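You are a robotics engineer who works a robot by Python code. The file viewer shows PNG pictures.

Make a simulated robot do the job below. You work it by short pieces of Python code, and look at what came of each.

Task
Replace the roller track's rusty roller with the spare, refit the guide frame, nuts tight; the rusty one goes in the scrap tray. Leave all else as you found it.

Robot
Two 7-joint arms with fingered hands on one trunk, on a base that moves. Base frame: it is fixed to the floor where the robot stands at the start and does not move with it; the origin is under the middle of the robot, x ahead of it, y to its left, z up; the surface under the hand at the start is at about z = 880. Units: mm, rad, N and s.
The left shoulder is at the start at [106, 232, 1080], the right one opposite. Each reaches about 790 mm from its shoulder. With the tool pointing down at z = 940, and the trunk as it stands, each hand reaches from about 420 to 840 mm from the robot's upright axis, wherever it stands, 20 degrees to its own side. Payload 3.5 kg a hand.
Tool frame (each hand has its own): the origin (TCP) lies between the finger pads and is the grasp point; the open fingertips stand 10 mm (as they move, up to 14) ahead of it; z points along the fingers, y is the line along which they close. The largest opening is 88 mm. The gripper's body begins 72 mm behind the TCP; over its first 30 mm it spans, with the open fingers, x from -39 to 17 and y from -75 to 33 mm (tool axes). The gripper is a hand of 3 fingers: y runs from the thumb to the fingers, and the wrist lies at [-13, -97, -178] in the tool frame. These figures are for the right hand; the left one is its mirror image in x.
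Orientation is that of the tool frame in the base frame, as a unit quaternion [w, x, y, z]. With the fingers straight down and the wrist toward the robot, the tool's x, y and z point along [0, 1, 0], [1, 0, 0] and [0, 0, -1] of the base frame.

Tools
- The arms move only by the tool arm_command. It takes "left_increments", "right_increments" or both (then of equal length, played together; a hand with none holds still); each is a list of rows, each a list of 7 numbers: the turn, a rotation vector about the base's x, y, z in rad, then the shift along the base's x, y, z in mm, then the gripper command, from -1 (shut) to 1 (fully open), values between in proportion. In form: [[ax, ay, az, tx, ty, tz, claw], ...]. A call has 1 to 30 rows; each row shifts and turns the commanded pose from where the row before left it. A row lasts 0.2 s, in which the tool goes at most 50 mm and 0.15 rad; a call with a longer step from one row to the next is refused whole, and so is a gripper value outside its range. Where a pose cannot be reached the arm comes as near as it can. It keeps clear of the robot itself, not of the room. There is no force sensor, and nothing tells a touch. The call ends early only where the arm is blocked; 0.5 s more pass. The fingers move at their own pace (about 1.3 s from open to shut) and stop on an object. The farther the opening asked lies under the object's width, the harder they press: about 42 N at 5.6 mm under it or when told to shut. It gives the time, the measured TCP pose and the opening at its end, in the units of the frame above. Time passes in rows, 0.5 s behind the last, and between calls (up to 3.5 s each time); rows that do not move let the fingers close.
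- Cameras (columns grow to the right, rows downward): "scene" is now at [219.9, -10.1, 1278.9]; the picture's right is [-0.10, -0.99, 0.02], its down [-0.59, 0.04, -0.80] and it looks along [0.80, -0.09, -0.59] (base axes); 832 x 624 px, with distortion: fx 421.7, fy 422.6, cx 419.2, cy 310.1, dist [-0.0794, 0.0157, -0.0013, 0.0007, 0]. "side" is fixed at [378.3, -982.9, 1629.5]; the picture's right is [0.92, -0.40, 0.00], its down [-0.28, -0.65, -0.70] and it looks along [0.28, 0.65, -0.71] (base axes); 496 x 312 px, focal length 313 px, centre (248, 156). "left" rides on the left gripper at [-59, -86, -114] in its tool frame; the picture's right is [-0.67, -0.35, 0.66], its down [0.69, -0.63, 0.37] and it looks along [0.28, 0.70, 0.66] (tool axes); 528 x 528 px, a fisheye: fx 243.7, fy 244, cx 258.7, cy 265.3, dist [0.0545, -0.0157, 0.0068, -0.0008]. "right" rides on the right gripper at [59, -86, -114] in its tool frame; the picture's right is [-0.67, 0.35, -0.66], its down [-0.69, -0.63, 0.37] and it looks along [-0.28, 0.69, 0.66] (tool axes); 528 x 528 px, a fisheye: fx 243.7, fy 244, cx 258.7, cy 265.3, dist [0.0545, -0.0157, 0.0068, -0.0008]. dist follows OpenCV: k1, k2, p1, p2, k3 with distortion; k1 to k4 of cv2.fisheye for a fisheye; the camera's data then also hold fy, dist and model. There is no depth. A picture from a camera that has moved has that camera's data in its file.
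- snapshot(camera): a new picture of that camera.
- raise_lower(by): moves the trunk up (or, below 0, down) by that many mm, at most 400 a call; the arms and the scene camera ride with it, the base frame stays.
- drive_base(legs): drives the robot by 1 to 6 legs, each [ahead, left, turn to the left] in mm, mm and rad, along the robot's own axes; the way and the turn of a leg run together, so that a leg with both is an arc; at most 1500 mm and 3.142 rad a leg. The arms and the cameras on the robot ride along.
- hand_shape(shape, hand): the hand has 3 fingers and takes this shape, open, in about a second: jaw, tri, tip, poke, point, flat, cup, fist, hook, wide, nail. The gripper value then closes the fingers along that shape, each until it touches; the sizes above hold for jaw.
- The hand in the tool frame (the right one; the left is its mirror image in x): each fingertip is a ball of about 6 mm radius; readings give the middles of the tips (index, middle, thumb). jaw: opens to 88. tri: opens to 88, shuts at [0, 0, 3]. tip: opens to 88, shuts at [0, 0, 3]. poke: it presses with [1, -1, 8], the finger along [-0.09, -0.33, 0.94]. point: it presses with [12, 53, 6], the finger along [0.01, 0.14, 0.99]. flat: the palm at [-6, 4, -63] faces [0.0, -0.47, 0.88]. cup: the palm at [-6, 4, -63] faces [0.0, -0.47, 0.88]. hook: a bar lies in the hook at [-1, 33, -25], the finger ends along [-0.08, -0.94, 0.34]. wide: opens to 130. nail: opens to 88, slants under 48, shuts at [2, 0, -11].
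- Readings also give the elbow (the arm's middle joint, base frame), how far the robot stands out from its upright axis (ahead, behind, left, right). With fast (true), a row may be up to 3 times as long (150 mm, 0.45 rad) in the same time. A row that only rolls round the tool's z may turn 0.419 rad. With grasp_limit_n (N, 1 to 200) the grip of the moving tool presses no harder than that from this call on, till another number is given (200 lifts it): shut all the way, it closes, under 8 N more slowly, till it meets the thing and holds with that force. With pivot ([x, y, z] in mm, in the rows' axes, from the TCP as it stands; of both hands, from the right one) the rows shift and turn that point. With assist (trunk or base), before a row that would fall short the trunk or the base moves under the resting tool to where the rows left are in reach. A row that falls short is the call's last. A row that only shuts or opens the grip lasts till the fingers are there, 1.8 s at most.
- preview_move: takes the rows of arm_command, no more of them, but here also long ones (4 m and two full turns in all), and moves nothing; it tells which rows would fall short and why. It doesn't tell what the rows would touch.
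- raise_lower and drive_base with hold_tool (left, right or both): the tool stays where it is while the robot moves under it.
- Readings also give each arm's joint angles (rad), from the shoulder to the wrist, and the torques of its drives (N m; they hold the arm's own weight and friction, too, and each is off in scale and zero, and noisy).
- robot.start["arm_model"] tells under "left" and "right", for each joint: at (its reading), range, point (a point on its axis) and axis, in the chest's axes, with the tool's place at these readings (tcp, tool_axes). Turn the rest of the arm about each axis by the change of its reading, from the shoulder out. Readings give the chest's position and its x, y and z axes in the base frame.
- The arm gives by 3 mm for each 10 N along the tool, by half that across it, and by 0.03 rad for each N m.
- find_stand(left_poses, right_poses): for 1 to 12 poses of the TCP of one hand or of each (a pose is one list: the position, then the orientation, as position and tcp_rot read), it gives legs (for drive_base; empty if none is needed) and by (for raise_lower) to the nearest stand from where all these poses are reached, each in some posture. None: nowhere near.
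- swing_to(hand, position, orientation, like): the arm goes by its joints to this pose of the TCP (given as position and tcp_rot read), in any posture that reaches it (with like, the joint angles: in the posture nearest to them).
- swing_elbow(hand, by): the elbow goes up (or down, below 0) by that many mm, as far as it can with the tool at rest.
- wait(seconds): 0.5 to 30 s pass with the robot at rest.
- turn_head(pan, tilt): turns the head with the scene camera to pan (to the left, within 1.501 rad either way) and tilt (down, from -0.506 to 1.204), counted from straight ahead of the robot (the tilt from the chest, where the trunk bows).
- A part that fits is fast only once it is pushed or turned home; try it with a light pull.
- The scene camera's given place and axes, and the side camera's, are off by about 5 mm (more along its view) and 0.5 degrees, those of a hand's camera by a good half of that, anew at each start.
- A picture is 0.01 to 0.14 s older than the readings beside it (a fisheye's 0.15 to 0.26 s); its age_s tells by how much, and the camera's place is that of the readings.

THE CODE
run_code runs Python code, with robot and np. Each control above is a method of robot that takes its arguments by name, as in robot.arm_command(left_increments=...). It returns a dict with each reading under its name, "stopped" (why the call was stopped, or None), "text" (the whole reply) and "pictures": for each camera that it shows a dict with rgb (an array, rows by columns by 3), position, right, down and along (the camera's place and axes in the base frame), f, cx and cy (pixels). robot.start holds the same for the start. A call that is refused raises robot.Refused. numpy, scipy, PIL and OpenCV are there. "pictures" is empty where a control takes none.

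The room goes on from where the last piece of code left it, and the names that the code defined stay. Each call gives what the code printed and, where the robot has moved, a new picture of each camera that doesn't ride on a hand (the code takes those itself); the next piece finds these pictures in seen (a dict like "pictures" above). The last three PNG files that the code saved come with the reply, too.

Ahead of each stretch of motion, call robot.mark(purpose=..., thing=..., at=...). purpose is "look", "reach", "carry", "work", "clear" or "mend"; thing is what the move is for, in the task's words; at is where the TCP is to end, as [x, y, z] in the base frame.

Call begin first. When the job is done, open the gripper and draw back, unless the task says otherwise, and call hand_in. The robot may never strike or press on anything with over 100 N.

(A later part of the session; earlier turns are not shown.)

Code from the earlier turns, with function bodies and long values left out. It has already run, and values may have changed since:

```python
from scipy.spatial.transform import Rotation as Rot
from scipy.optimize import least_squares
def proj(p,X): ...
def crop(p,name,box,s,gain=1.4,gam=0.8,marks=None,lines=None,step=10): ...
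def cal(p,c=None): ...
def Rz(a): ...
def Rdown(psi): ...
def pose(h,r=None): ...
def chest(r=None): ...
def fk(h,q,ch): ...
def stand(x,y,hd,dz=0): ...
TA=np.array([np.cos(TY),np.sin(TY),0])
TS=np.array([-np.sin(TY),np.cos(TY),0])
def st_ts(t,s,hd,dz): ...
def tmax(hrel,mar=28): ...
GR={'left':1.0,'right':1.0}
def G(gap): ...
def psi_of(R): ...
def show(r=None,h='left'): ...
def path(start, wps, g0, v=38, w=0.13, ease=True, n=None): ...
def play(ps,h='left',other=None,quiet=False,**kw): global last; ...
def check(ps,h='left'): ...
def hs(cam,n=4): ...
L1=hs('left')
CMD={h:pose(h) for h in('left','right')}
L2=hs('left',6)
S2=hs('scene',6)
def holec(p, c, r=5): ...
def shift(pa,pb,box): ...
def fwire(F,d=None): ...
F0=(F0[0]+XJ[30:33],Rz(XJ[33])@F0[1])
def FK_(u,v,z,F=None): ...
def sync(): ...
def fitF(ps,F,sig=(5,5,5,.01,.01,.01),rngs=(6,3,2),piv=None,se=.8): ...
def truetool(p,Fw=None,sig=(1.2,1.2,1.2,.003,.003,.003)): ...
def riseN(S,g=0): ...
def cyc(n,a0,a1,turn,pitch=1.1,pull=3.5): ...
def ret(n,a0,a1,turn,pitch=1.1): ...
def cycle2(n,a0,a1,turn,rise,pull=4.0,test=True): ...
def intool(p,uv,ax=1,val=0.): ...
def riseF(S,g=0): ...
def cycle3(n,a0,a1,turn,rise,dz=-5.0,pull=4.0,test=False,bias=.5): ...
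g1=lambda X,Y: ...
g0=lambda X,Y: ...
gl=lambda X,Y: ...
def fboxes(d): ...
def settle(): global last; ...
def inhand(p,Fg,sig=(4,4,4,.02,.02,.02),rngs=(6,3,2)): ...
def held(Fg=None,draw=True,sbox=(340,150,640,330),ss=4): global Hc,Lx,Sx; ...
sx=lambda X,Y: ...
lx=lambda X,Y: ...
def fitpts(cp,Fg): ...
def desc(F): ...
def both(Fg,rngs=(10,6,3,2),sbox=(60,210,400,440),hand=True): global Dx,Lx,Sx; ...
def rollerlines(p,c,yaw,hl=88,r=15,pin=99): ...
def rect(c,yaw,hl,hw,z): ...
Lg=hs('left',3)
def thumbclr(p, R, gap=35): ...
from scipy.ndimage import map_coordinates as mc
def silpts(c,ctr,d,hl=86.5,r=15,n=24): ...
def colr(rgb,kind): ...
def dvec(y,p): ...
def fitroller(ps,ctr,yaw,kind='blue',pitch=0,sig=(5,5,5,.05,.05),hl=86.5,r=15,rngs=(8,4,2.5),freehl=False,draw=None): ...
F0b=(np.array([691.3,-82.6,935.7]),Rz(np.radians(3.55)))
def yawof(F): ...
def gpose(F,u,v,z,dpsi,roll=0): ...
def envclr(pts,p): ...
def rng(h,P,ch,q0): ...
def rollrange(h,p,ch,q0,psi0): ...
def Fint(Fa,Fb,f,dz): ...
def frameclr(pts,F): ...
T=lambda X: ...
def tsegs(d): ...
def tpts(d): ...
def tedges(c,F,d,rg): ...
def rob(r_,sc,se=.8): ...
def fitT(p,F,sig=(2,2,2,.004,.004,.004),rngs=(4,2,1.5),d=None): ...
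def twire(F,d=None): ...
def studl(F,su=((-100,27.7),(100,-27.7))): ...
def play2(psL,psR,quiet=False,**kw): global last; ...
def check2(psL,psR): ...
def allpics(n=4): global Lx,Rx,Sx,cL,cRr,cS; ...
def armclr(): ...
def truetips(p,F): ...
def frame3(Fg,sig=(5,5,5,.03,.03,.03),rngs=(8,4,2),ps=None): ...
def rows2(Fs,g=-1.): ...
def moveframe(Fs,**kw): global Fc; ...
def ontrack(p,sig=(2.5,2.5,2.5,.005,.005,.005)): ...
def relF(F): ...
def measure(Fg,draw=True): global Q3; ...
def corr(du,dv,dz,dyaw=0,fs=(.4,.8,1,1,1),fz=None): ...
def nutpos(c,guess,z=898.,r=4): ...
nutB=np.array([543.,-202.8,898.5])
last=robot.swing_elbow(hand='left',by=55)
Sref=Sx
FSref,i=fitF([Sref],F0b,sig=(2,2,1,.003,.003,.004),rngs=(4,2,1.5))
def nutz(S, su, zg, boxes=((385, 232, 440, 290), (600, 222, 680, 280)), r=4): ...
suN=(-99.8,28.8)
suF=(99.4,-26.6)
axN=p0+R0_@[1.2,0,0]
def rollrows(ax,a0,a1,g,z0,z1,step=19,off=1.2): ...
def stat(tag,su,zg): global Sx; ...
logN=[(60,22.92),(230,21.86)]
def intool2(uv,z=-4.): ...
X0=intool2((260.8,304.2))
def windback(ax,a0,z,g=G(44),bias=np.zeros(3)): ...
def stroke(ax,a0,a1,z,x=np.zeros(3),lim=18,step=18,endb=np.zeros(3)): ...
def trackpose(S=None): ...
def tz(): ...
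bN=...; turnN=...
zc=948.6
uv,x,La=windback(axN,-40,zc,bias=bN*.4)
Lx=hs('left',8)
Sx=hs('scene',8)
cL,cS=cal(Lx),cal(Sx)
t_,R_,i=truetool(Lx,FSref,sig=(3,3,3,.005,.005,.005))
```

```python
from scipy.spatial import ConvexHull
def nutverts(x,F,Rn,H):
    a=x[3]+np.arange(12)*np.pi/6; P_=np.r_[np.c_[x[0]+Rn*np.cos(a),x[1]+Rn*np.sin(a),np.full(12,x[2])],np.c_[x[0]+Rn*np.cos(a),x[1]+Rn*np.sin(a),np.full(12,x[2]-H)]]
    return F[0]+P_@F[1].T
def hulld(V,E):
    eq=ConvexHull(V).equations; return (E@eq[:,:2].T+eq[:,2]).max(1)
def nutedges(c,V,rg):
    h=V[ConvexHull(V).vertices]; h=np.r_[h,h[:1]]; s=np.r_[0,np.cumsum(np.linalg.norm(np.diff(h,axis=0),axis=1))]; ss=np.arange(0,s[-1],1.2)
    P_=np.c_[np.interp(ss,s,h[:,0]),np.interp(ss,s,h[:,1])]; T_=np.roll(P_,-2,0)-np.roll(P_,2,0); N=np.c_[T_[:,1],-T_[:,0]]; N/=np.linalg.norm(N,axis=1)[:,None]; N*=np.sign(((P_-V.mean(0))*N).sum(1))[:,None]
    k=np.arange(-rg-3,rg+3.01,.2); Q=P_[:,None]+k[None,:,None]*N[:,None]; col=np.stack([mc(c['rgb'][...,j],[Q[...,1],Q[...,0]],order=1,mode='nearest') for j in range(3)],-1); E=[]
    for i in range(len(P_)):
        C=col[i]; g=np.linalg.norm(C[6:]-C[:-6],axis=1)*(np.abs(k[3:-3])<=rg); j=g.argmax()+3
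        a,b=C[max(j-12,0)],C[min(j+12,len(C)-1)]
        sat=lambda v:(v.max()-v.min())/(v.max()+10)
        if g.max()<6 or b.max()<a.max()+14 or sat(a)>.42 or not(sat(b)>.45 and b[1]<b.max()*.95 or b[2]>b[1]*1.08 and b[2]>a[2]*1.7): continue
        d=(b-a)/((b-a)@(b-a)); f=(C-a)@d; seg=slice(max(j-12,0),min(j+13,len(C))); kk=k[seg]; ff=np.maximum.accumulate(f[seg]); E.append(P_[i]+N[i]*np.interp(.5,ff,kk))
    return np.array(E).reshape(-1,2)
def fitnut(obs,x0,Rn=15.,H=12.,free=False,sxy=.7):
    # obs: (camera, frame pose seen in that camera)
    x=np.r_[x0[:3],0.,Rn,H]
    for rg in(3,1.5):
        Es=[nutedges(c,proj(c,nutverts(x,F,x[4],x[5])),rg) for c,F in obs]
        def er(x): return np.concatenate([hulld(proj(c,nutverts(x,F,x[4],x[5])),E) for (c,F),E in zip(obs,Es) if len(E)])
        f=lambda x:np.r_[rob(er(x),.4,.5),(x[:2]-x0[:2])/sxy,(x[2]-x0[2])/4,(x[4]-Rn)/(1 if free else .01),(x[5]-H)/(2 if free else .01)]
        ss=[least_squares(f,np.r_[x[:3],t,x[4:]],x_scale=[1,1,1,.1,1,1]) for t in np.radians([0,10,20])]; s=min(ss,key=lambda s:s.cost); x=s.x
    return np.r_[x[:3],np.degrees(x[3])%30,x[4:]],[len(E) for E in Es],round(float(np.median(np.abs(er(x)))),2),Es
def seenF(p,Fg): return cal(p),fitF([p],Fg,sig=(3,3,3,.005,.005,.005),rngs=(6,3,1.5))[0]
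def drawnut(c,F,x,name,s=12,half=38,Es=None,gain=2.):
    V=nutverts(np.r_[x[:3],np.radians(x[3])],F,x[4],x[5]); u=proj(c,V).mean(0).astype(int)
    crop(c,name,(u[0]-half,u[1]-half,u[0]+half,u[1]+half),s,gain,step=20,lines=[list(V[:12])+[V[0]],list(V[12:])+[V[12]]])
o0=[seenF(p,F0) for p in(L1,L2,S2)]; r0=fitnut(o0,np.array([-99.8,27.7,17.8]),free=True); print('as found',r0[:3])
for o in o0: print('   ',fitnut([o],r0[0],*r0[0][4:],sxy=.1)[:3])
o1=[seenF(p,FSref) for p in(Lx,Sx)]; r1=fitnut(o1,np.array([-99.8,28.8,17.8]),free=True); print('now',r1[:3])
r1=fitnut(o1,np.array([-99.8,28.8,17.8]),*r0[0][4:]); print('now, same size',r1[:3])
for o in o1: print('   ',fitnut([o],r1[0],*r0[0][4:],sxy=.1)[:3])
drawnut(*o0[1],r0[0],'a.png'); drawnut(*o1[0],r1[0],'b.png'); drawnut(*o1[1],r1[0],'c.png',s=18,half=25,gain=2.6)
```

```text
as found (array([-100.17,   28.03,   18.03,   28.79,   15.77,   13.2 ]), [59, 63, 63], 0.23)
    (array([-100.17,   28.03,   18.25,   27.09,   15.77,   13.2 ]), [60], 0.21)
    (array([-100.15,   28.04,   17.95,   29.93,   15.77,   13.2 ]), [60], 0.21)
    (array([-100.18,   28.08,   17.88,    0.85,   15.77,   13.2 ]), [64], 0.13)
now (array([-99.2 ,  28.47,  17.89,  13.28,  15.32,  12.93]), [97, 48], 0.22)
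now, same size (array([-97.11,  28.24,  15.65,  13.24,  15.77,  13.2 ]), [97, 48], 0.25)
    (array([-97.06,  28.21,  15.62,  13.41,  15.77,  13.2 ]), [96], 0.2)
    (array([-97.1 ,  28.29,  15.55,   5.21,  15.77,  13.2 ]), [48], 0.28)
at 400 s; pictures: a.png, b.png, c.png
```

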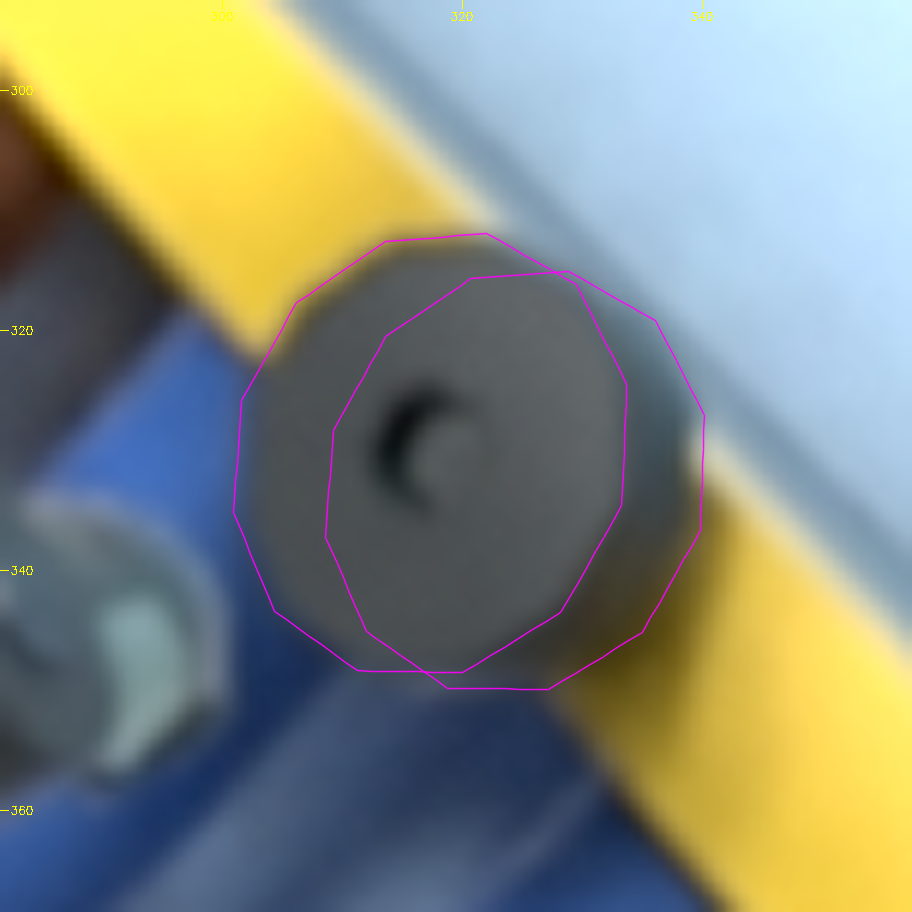

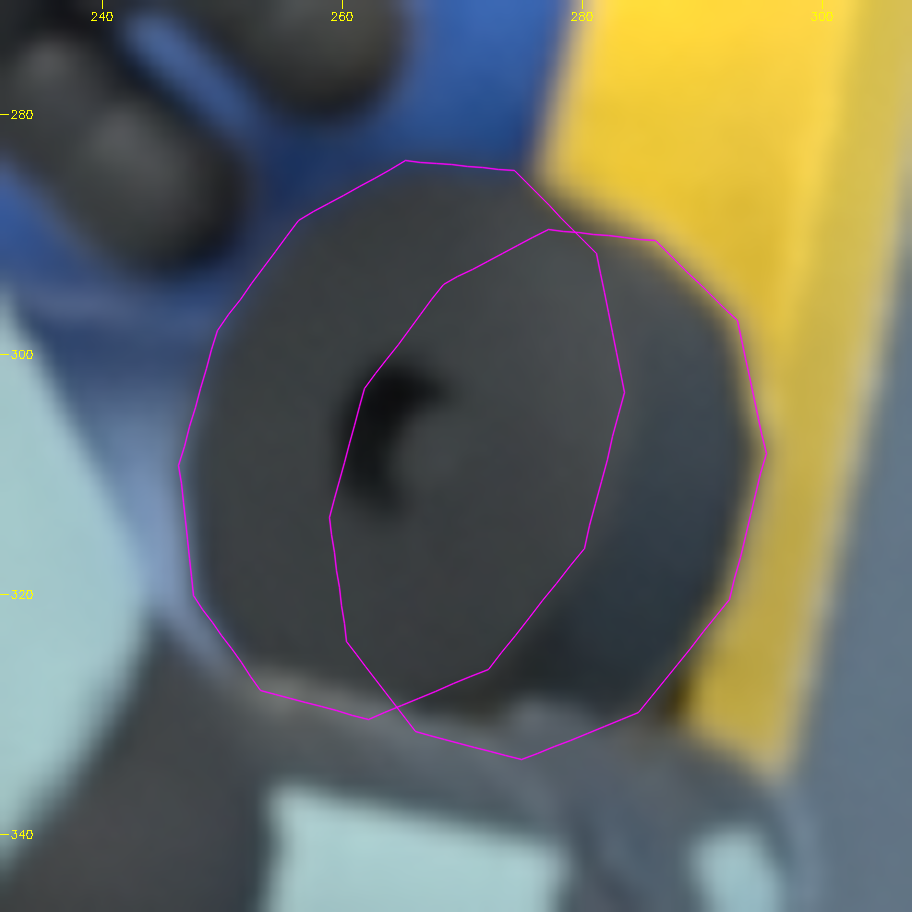

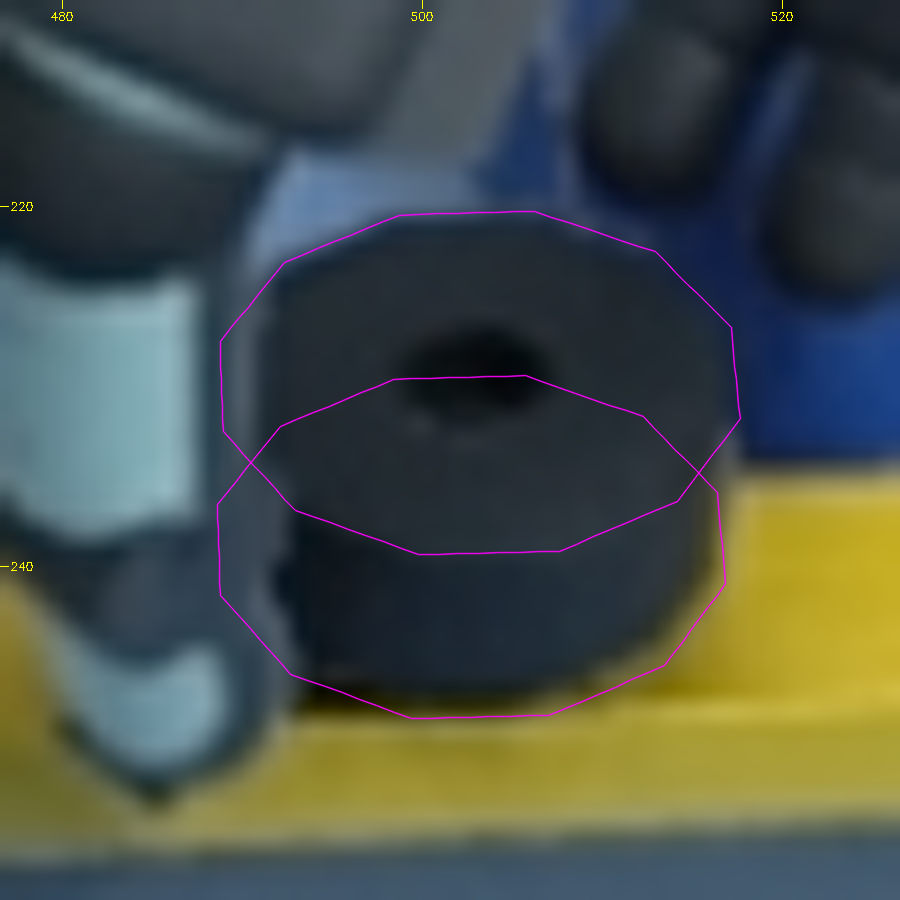

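```python
tF=FSref[1].T@(t_-FSref[0]); want=np.array([-99.6,28.6,14.0])-FSref[1].T@R_@[1.2,0,0]; print(want-tF)
p0,R0_=CMD['left']; p1=p0+FSref[1]@(want-tF)
def facet(su,n=4):
    global Lx
    Lx=hs('left',n); c,F=seenF(Lx,FSref); r=fitnut([(c,F)],np.array([su[0],su[1],18.]),15.32,12.9,sxy=.4); tt,RR=Lx['tool']
    return r[0][:4].round(1),r[1],r[2],'hand vs frame %.1f'%(psi_of(RR)-yawof(F)),'frame yaw %.2f'%yawof(F)
def brief(): 
    p,R=pose('left'); return 'dp',(p-CMD['left'][0]).round(1),'lag %.2f'%np.degrees(Rot.from_matrix(R@CMD['left'][1].T).as_rotvec()[2]),[t[0] for t in last['left_fingertips']],last['left_finger_gap'],last['left_joint torques'][4:]
play([(p1,R0_,G(40)),(p1,R0_,G(36)),(p1,R0_,-1.),(p1,R0_,-1.)],grasp_limit_n=34,quiet=True); print(facet(suN),*brief())
a=-40
for k in range(3):
    play([(p1,Rdown(a-8),-1.),(p1,Rdown(a-18),-1.),(p1,Rdown(a-18),-1.)],quiet=True); a-=18
    print(a,facet(suN),*brief(),trackpose())
    if last['left_fingertips'][2][0]<-9: break
crop(cal(Lx),'a.png',(215,255,325,365),9,2.0,step=20); Sx=hs('scene',4); crop(cal(Sx),'b.png',(450,170,570,280),9,2.4,step=20)
```

```text
[ 2.19 -0.38 -4.38]
(array([-99.8,  28.5,  18.6,  13. ]), [59], 0.15, 'hand vs frame -43.8', 'frame yaw 3.85') dp [2.4 0.3 4.5] lag 0.05 [-5.2, 8.6, -0.3] 27.2 [0.07, 0.27, 0.04]
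-58 (array([-99.9,  28.8,  19. ,  11.6]), [47], 0.11, 'hand vs frame -61.5', 'frame yaw 3.95') dp [2.6 1.5 4.3] lag 0.41 [-5.2, 10.2, -6.4] 17.5 [0.14, 0.82, -0.06] (array([-0. , -0.2, -0.1]), np.float64(0.02), array([-1.4,  2.7]))
-76 (array([-98.9,  29.4,  16.6,   1.8]), [30], 0.19, 'hand vs frame -76.7', 'frame yaw 0.81') dp [-0.7 -1.3  5.6] lag 0.14 [-6.1, 10.8, -6.9] 16.7 [-0.81, 0.4, -0.37] (array([-0.2, -0.3,  0. ]), np.float64(-0.01), array([-2.3,  2.5]))
-94 (array([-99.7,  28.8,  20.8,   4.9]), [26], 0.38, 'hand vs frame -97.6', 'frame yaw 3.59') dp [-4.1  1.9  4.6] lag -0.01 [-4.0, 6.7, 3.6] 15.9 [-2.13, 2.07, -0.36] (array([ 3.6, -2. , -0.5]), np.float64(-1.41), array([-3.9,  2. ]))
at 405 s; pictures: scene, side, a.png, b.png
```

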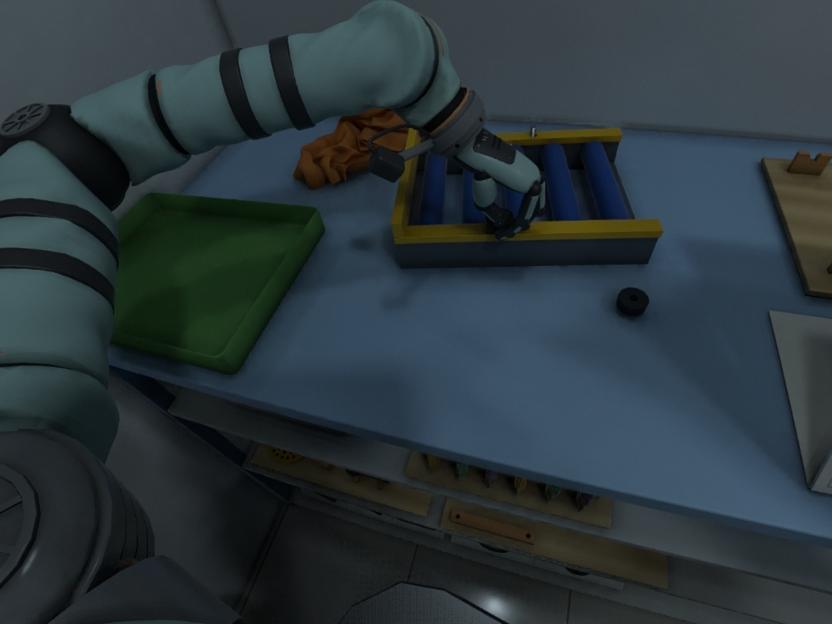

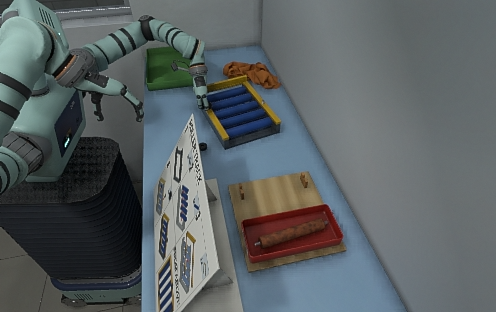

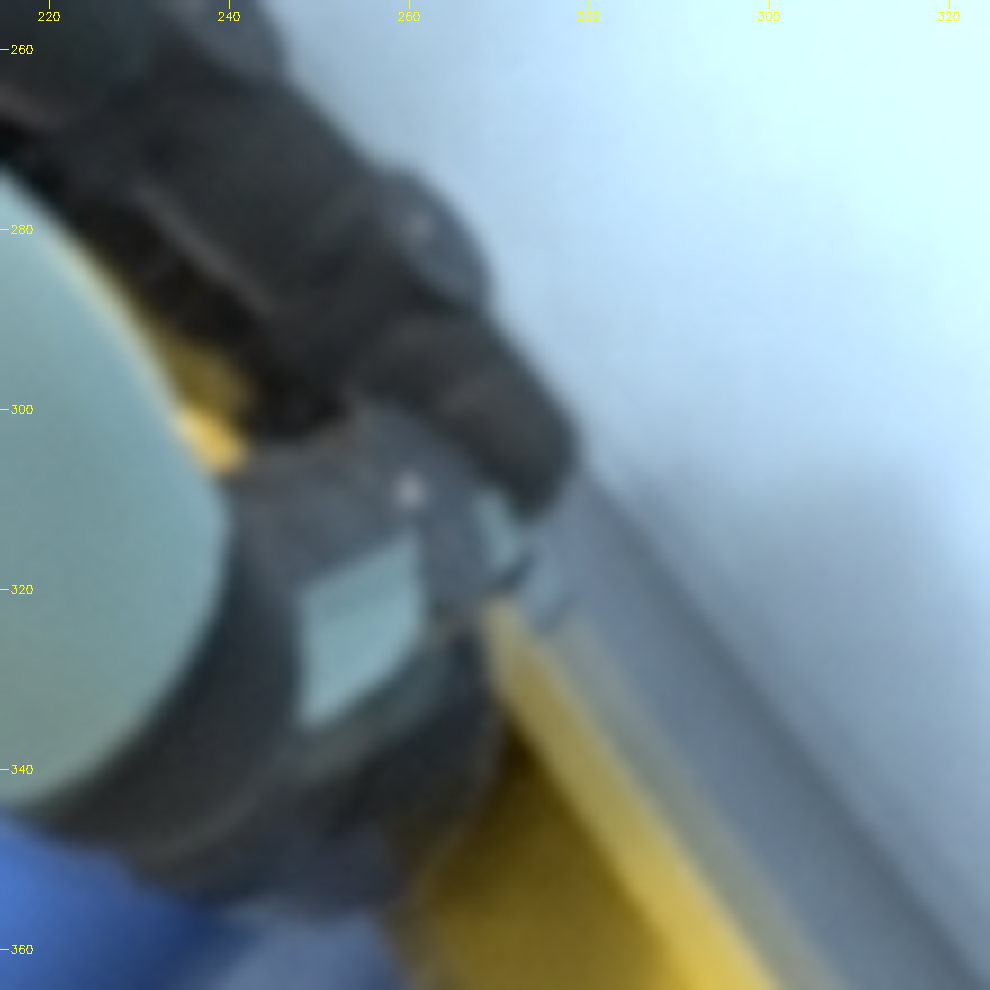

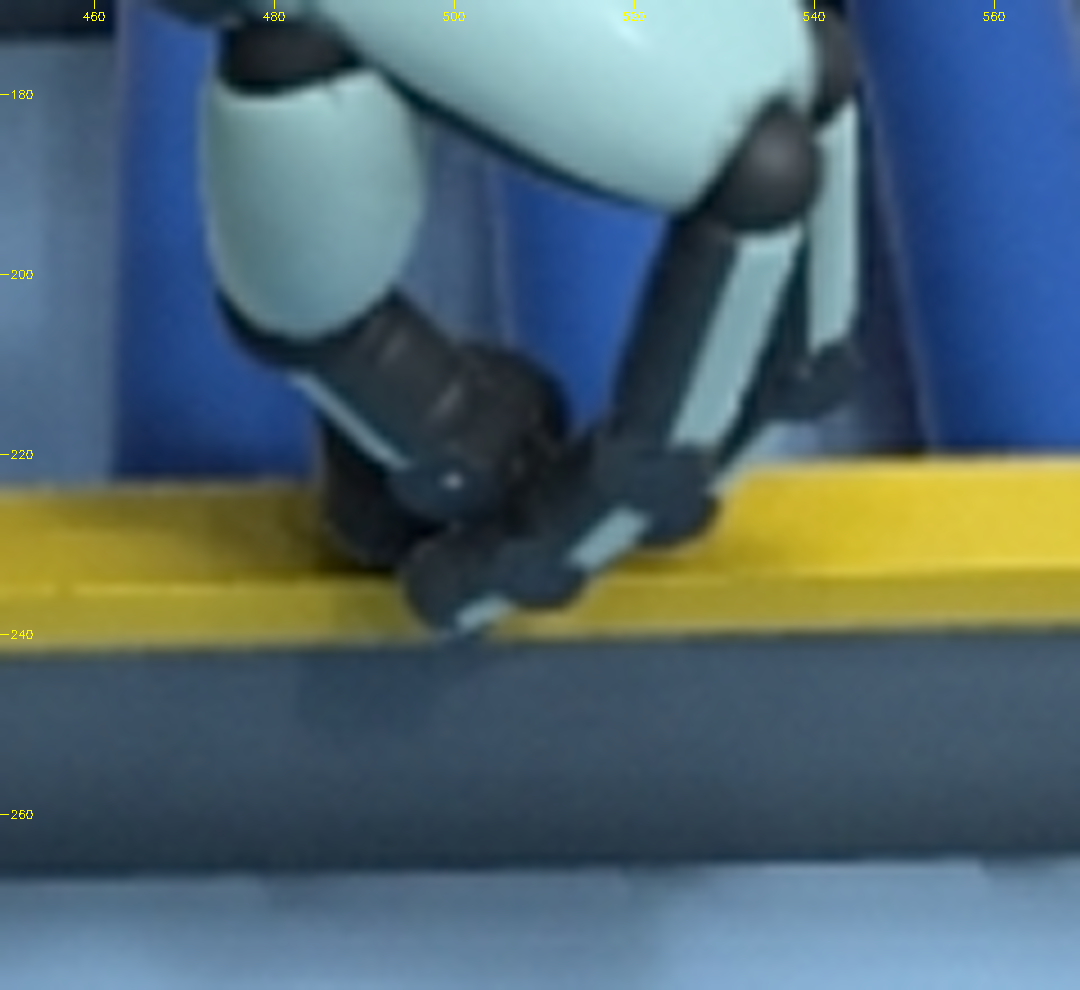

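```python
p0,R0_=CMD['left']
robot.mark(purpose='mend',thing='near nut',at=[float(x) for x in p0+[0,0,35]])
play([(p0+[0,0,3],R0_,G(25)),(p0+[0,0,9],R0_,G(44)),(p0+[0,0,20],R0_,G(46)),(p0+[0,0,32],R0_,G(46)),(p0+[0,0,35],R0_,G(46)),(p0+[0,0,35],R0_,G(46))])
Sx=hs('scene',8); Lx=hs('left',8); cS,cL=cal(Sx),cal(Lx)
best=None
for du in(5,12,19):
    for dy in(-4,-1.5):
        Fg=(FSref[0]+FSref[1]@[du,0,0],Rz(np.radians(dy))@FSref[1]); F,i=fitF([Sx],Fg,sig=(10,10,.5,.002,.002,.05),rngs=(12,8,4,2))
        if best is None or i['n'][0]*(i['med']<.3)>best[1]: best=(F,i['n'][0]*(i['med']<.3),i['med'])
FS2=best[0]; print(FSref[1].T@(FS2[0]-FSref[0]),yawof(FS2)-yawof(FSref),best[1:])
crop(cS,'a.png',(370,80,720,360),3.6,2.2,step=50,lines=fwire(FS2)); crop(cL,'b.png',(100,100,528,528),2.4,1.3,step=50)
o1=[seenF(p,FS2) for p in(Lx,Sx)]; r1=fitnut(o1,np.array([-99.8,28.8,17.8]),free=True); print('now',r1[:3]); drawnut(*o1[0],r1[0],'c.png')
```

```text
t 406.3 left p [590.3 -62.3 983.9] psi -94.2 dp [1.11 0.5  4.68] dr [-0.24 -0.22 -0.24] gap 44.1 stop None
   tips [[-4.8, 30.0, 2.2], [10.3, 28.7, 1.7], [-0.5, -28.6, 2.9]] q [1.679, 1.306, -1.143, 1.81, 2.361, -1.258, -0.07] elb [495.6, 298.6, 1128.1] tq [16.57, 4.39, 6.38, -2.1, 0.15, 0.67, 0.0] chest [89.2, -28.7, 1066.9]
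[22.55 -1.75 -0.08] -1.9542969058103823 (223, 0.11959593558344554)
now (array([-99.93,  29.06,  18.04,  20.19,  15.38,  13.34]), [41, 71], 0.22)
at 406 s; pictures: scene, side, a.png, b.png, c.png
```

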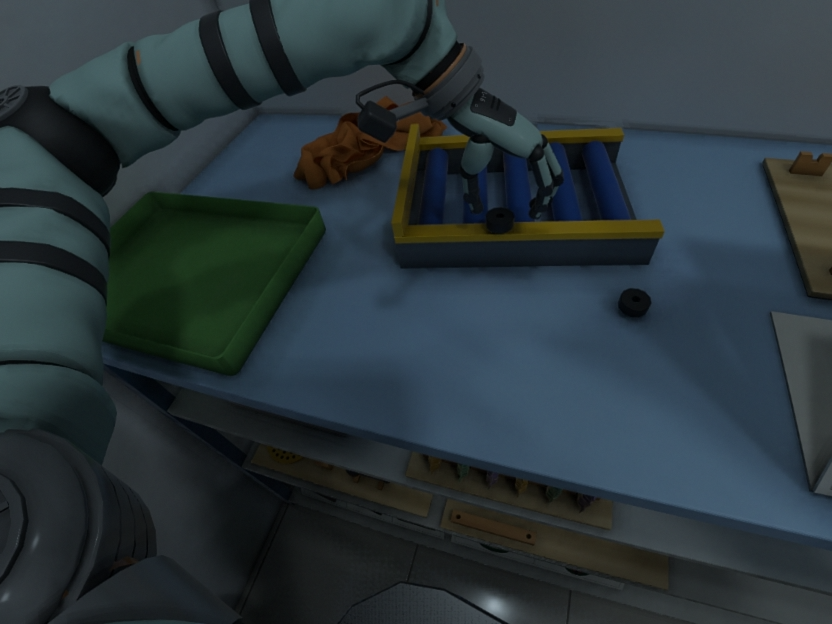

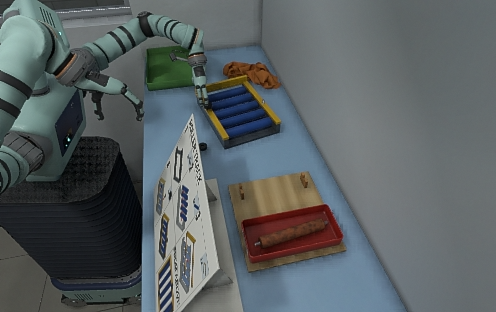

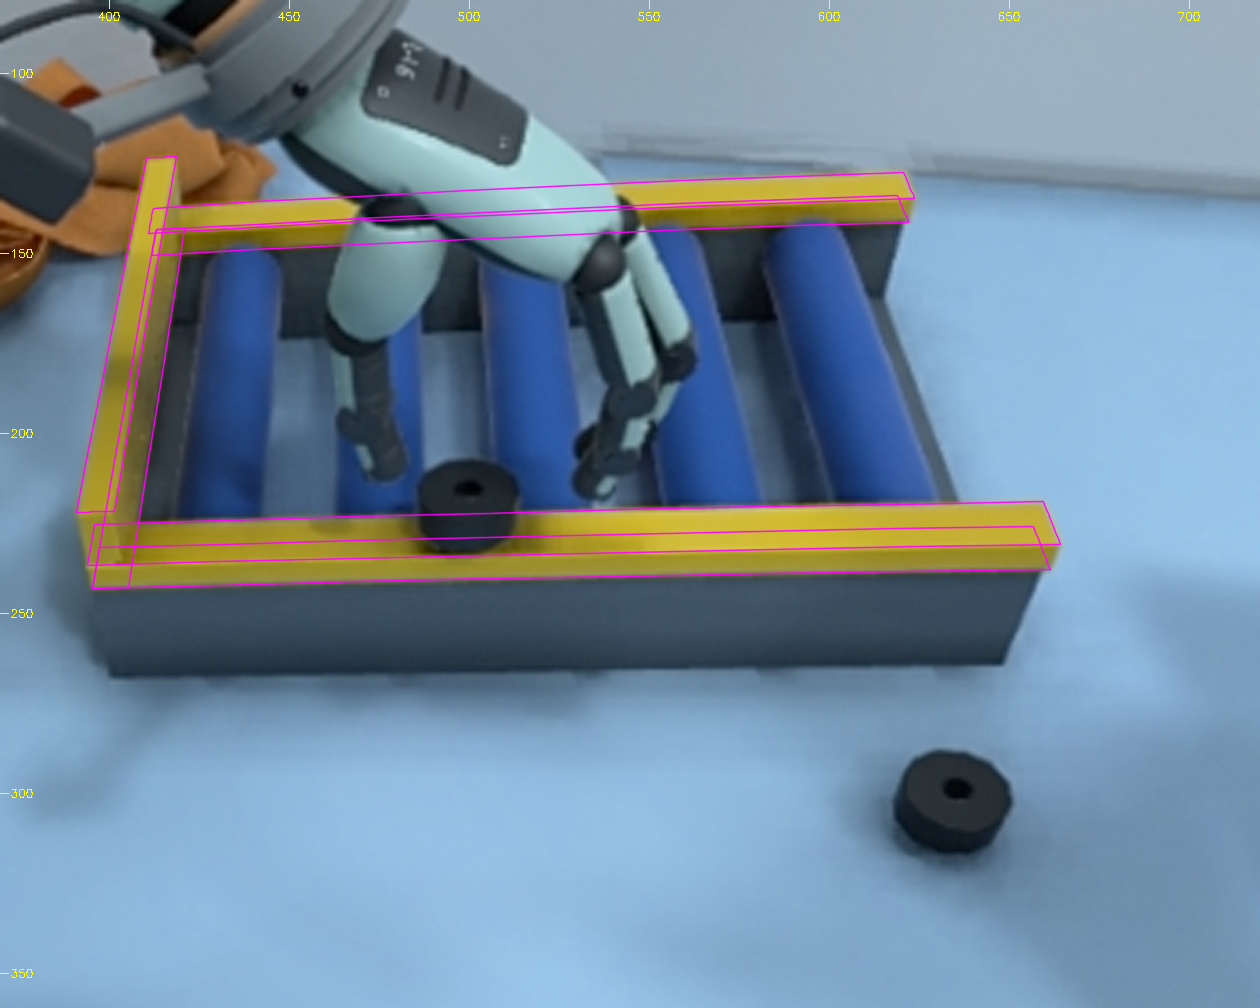

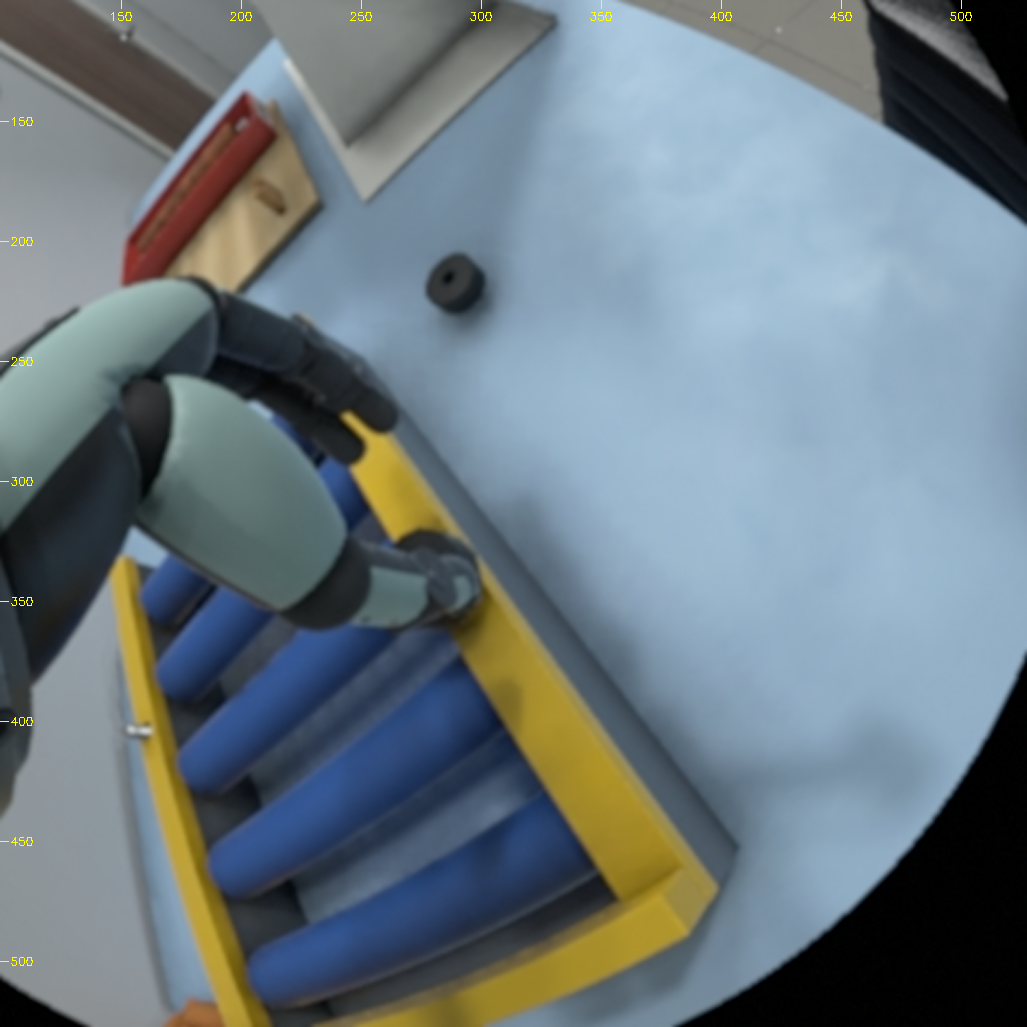

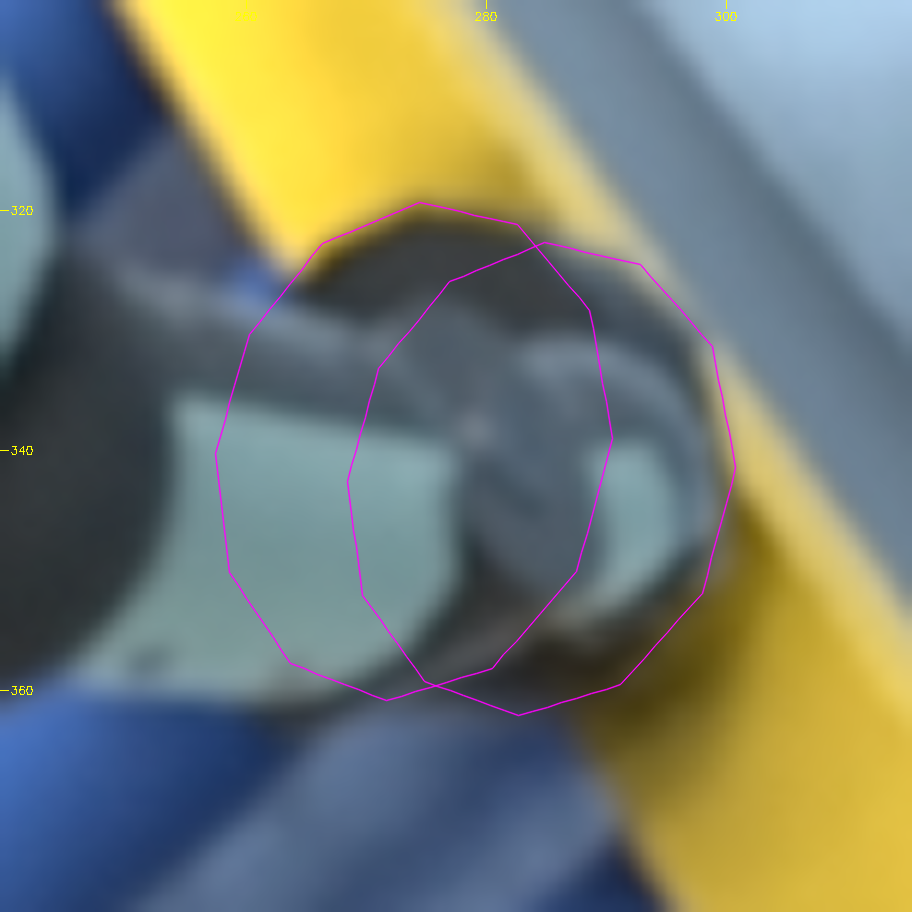

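```python
import inspect
from PIL import Image
Snow=hs('scene',4); Sd=hs('side',2); Lx=hs('left',2)
Image.fromarray(np.clip(Snow['rgb'],0,255).astype('uint8')).resize((1248,936),Image.LANCZOS).save('s.png')
Image.fromarray(np.clip(Sd['rgb'],0,255).astype('uint8')).resize((992,624),Image.LANCZOS).save('d.png')
Image.fromarray(np.clip(Lx['rgb'],0,255).astype('uint8')).resize((792,792),Image.LANCZOS).save('l.png')
print({k:v for k,v in last.items() if k not in('pictures','text')})
```

```text
{'stopped': None, 'time_s': 406.3, 'left_position': [590.3, -62.3, 983.9], 'left_tcp_rot': [0.002, 0.999, -0.037, 0.002], 'left_finger_gap': 44.1, 'left_shape': 'jaw', 'left_fingertips': [[-4.8, 30.0, 2.2], [10.3, 28.7, 1.7], [-0.5, -28.6, 2.9]], 'left_joint angles': [1.679, 1.306, -1.143, 1.81, 2.361, -1.258, -0.07], 'left_joint torques': [16.57, 4.39, 6.38, -2.1, 0.15, 0.67, 0.0], 'left_elbow': [495.6, 298.6, 1128.1], 'right_position': [335.0, -364.0, 1204.3], 'right_tcp_rot': [-0.001, 0.808, 0.589, -0.001], 'right_finger_gap': 71.0, 'right_shape': 'jaw', 'right_fingertips': [[4.7, 41.0, 3.7], [-9.0, 41.7, 3.7], [0.0, -42.2, 3.1]], 'right_joint angles': [2.522, 1.592, -1.274, 2.047, -1.962, 2.093, -2.854], 'right_joint torques': [6.85, -1.87, 3.04, -4.11, -0.17, -0.32, -0.02], 'right_elbow': [60.4, -522.1, 1244.8], "left joints allow a turn about the tool's z of": [0.873, -2.793], 'trunk travel left (down, up)': [-150.0, 305.0], 'robot x, y, heading': [46.4, -15.2, -0.372], 'stands out': [561.0, 237.0, 521.0, 535.0], 'chest position': [89.2, -28.7, 1066.9], 'chest axes': [[0.9027, -0.3537, -0.245], [0.3648, 0.9311, 0.0], [0.2281, -0.0894, 0.9695]], 'head pan, tilt': [0.499, 0.681]}
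at 406 s; pictures: s.png, d.png, l.png
```

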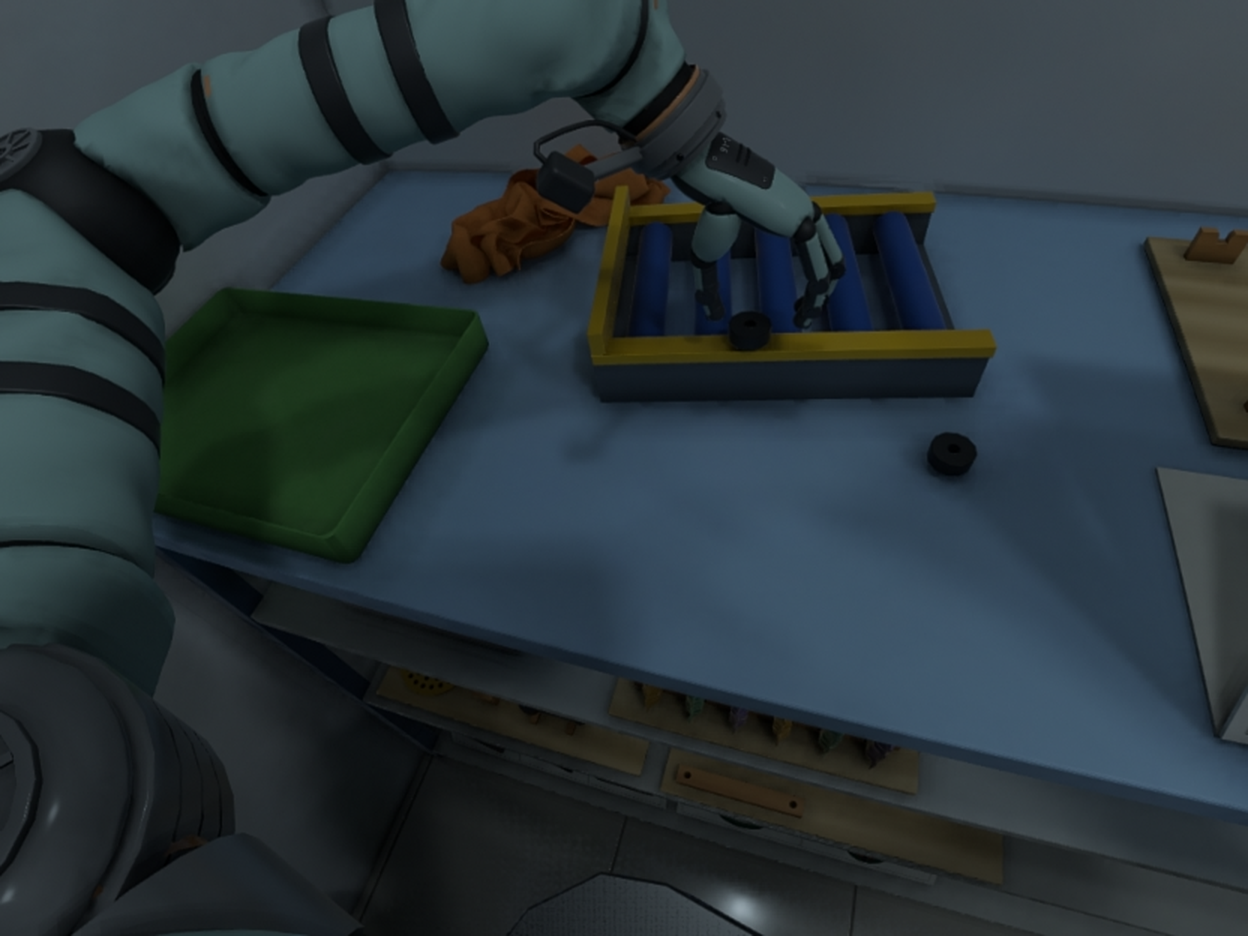

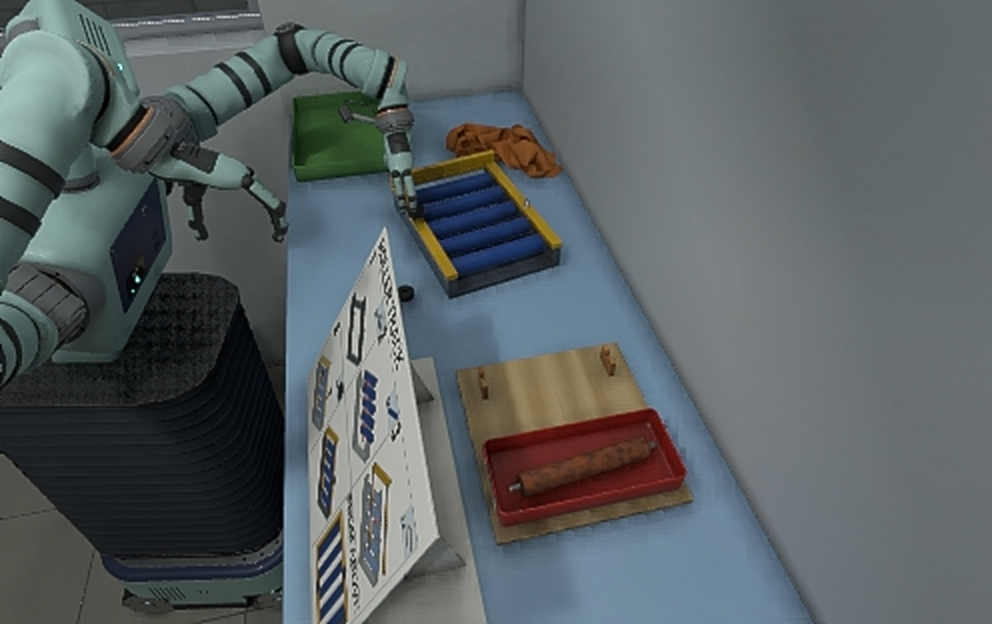

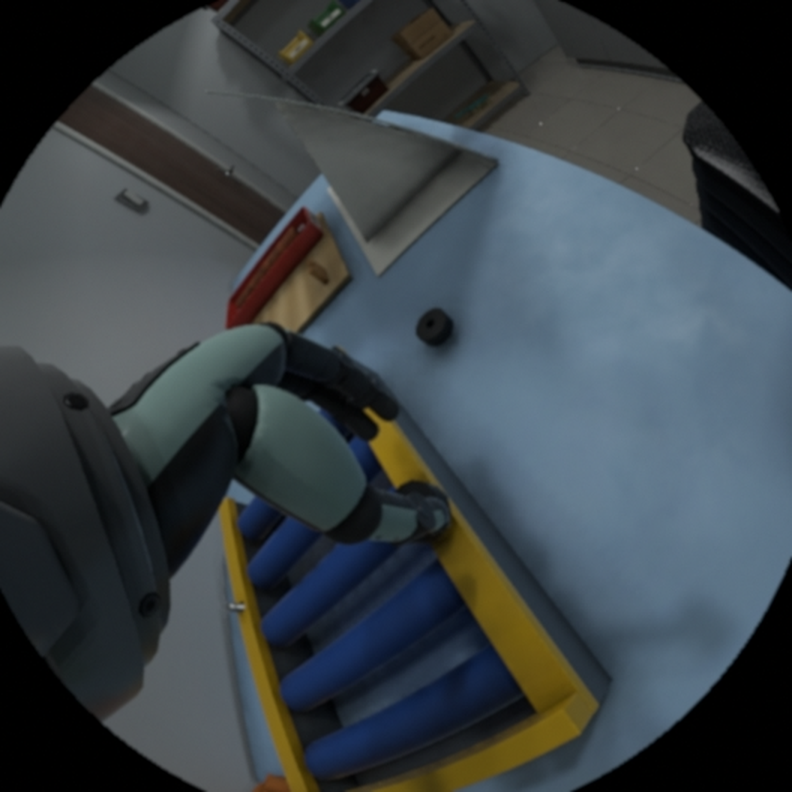

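```python
print('FS2',FS2[0],yawof(FS2),'FSref',FSref[0],yawof(FSref),'F0b',F0b[0],yawof(F0b))
F_,i_=fitF([Snow],FS2,sig=(2,2,1,.003,.003,.01),rngs=(3,1.5)); print('scene',F_[0],yawof(F_),i_['n'],i_['med'])
FL,i_=fitF([Lx],FS2,sig=(3,3,3,.005,.005,.01),rngs=(6,3,1.5)); print('hand',FL[0],yawof(FL),i_['n'],i_['med'])
print('near nut scene',FK_(*suN,18,F_),'hand',FK_(*suN,18,FL),'orig',FK_(*suN,18,F0b),'ref',FK_(*suN,18,FSref))
print('far stud now',FK_(*suF,13.5,F_),'orig',FK_(*suF,13.5,F0b))
print('nutB',nutB, nutpos(cal(Snow),nutB,898.5,5), nutpos(cal(Lx),nutB,898.5,3))
q0=np.array(last['left_joint angles']); pF=FK_(*suF,18,FSref)
print(TA,TS)
for (t_,s_,rel) in [(48,-6,-11),(47,-6,-21),(46,-6,-28),(46,-40,-26),(46,-80,-28),(46,-120,-30),(46,-166,-31)]:
    S_=st_ts(t_,s_,rel-10.2,0); rr=rollrange('left',pF,stand(*S_[:3]),q0,-40)
    print((t_,s_,rel),'tmax %.0f'%tmax(rel),None if rr is None else (rr[0],rr[-1],min(r[1] for r in rr),min(r[2] for r in rr)))
```

```text
FS2 [716.1  -82.47 935.44] 1.5913846188512866 FSref [693.48 -82.12 935.53] 3.545681524661669 F0b [691.3 -82.6 935.7] 3.5500000000000003
scene [716.12 -82.48 935.41] 1.608758067798141 [217] 0.11602620712898246
hand [715.33 -82.85 936.94] 2.0273933854729727 [183] 0.15114719724576037
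near nut scene [615.56 -56.53 953.49] hand [614.59 -57.61 955.07] orig [589.91 -60.03 953.7 ] ref [592.1  -59.57 953.57]
far stud now [ 816.23 -106.31  948.83] orig [ 792.16 -102.99  949.2 ]
nutB [ 543.  -202.8  898.5] (array([ 544.43, -201.75,  898.5 ]), array([635.59, 298.81])) (array([ 544.88, -204.65,  898.5 ]), array([286.3 , 215.26]))
[ 0.98 -0.18  0.  ] [0.18 0.98 0.  ]
(48, -6, -11) tmax 73 ((-80, 1088, 75), (40, 1107, 80), 1064, 57)
(47, -6, -21) tmax 58 ((-100, 1079, 69), (70, 1108, 80), 1052, 45)
(46, -6, -28) tmax 51 ((-110, 1068, 61), (80, 1143, 80), 1048, 41)
(46, -40, -26) tmax 53 ((-110, 1085, 70), (80, 1144, 80), 1047, 40)
(46, -80, -28) tmax 51 ((-110, 1074, 65), (90, 1161, 80), 1047, 40)
(46, -120, -30) tmax 50 ((-110, 1078, 66), (90, 1176, 80), 1049, 42)
(46, -166, -31) tmax 50 ((-100, 1064, 57), (100, 1172, 80), 1055, 48)
at 406 s; pictures: none, as the robot has not moved
```

```python
sync()
axM=np.array([615.0,-57.0])
R8=Rdown(8); off=R8@[1.5,0,0]
wps=[(np.array([610,-58,978.])-off,Rdown(-8),G(44)),(np.array([axM[0],axM[1],970.])-off,R8,G(44))]
ps=path(CMD['left'],wps,GR['left'],v=20,w=0.145)
print(len(ps),check(ps))
robot.mark(purpose='mend',thing='roller track, slid 25 mm: draw it back by the near nut',at=[axM[0],axM[1],950])
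play(ps+[ps[-1]])
Lx=hs('left',3); c,F=seenF(Lx,FS2); n_=FK_(*suN,18,F); p,R=pose('left'); print('nut in tool',R.T@(n_-p),n_,nutpos(c,n_,n_[2],7))
crop(Lx,'l.png',(160,200,380,420),4,marks=[n_]); armclr()
```

```text
15 None
t 409.6 left p [615.1 -60.4 971.5] psi 8.4 dp [-0.11 -1.91  1.5 ] dr [-0.09  0.08  0.35] gap 45.1 stop None
   tips [[-4.5, 28.2, 2.8], [10.3, 28.7, 1.7], [-0.5, -28.6, 2.9]] q [2.142, 1.103, -1.662, 1.981, 1.869, -1.805, 2.421] elb [498.0, 222.8, 1205.0] tq [17.79, 3.12, 5.91, -3.48, -0.59, -0.12, -0.02] chest [89.0, -29.2, 1067.2]
nut in tool [ 4.34  0.47 19.74] [614.91 -56.06 951.75] (array([616.13, -56.76, 951.75]), array([279.22, 313.92]))
left elbow [ 451.  307. 1206.] wall,bench,card [253. 100. 239.]
right elbow [ 150. -504. 1244.] wall,bench,card [809. 291. 131.]
at 410 s; pictures: scene, side, l.png
```

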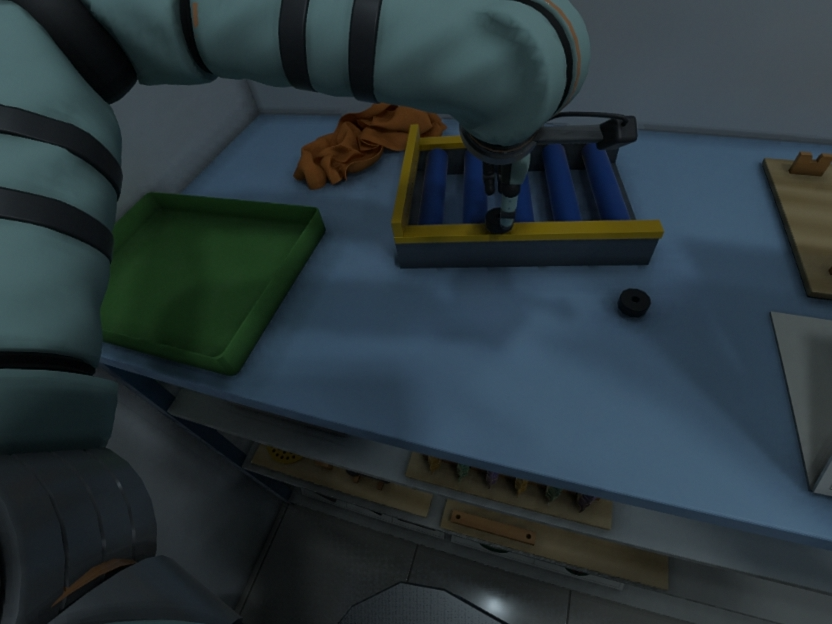

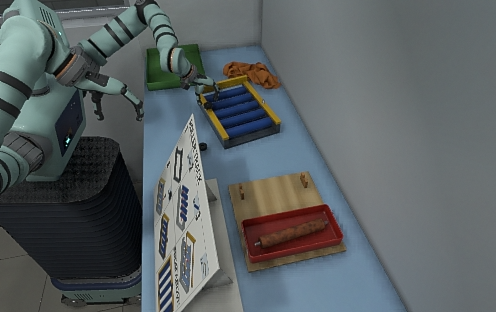

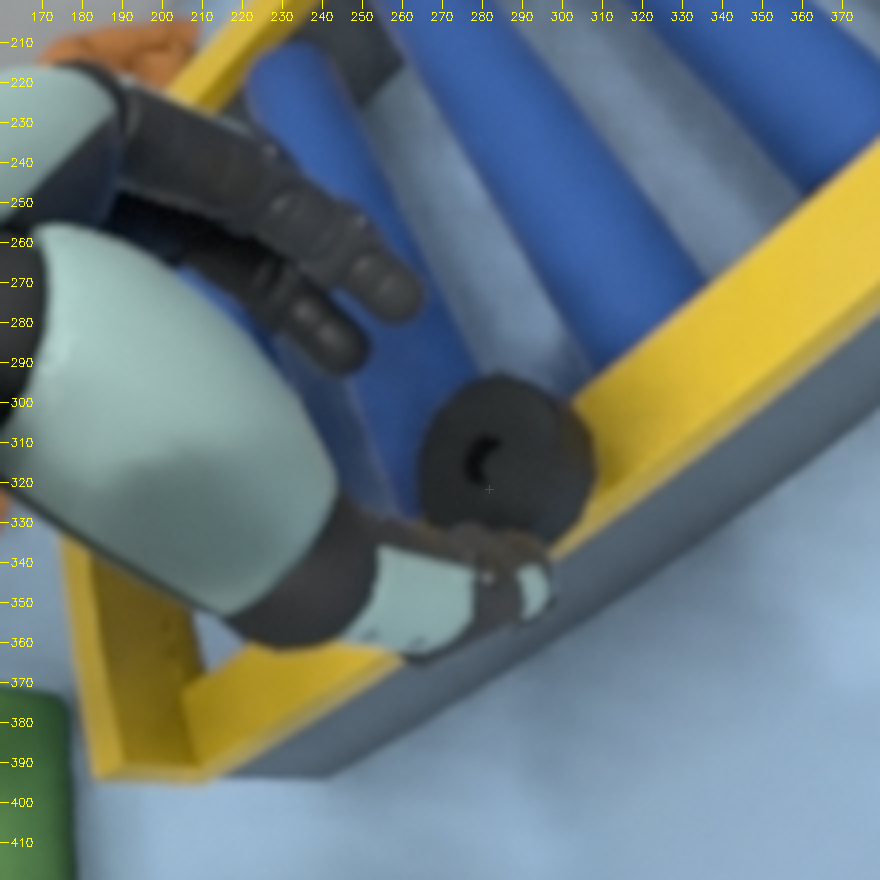

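```python
p,R=CMD['left']; q=p+np.array([0.5,2.2,-22.5])
ps=path(CMD['left'],[(q,R,G(44))],GR['left'],v=9,n=3)
play(ps+[(q,R,-1.)],grasp_limit_n=24)
Lx=hs('left',3); uv=holec(Lx,(260,304),9); print(uv,intool2(uv)-X0, brief())
c,F=seenF(Lx,FS2); n_=FK_(*suN,18,F); p,R=pose('left'); print('nut in tool',R.T@(n_-p))
crop(cal(Lx),'l.png',(160,200,380,420),4,marks=[n_])
```

```text
t 412.0 left p [615.7 -55.4 946.3] psi 8.2 dp [-0.01  0.89 -1.2 ] dr [-0.01  0.16  0.19] gap 23.7 stop None
   tips [[-5.0, 16.8, 3.0], [9.8, 12.7, 3.4], [-0.5, -23.3, 2.9]] q [2.093, 1.105, -1.676, 2.007, 1.803, -1.775, 2.44] elb [502.4, 224.8, 1194.0] tq [16.94, 2.69, 6.0, -2.24, -0.13, 0.32, 0.0] chest [89.2, -29.0, 1067.2]
[260.91 306.19] [ 0.52 -1.2   0.  ] ('dp', array([-0. ,  0.9, -1.2]), 'lag 0.19', [-5.0, 9.8, -0.5], 23.7, [-0.13, 0.32, 0.0])
nut in tool [-2.24 -2.77 -6.38]
at 412 s; pictures: scene, side, l.png
```

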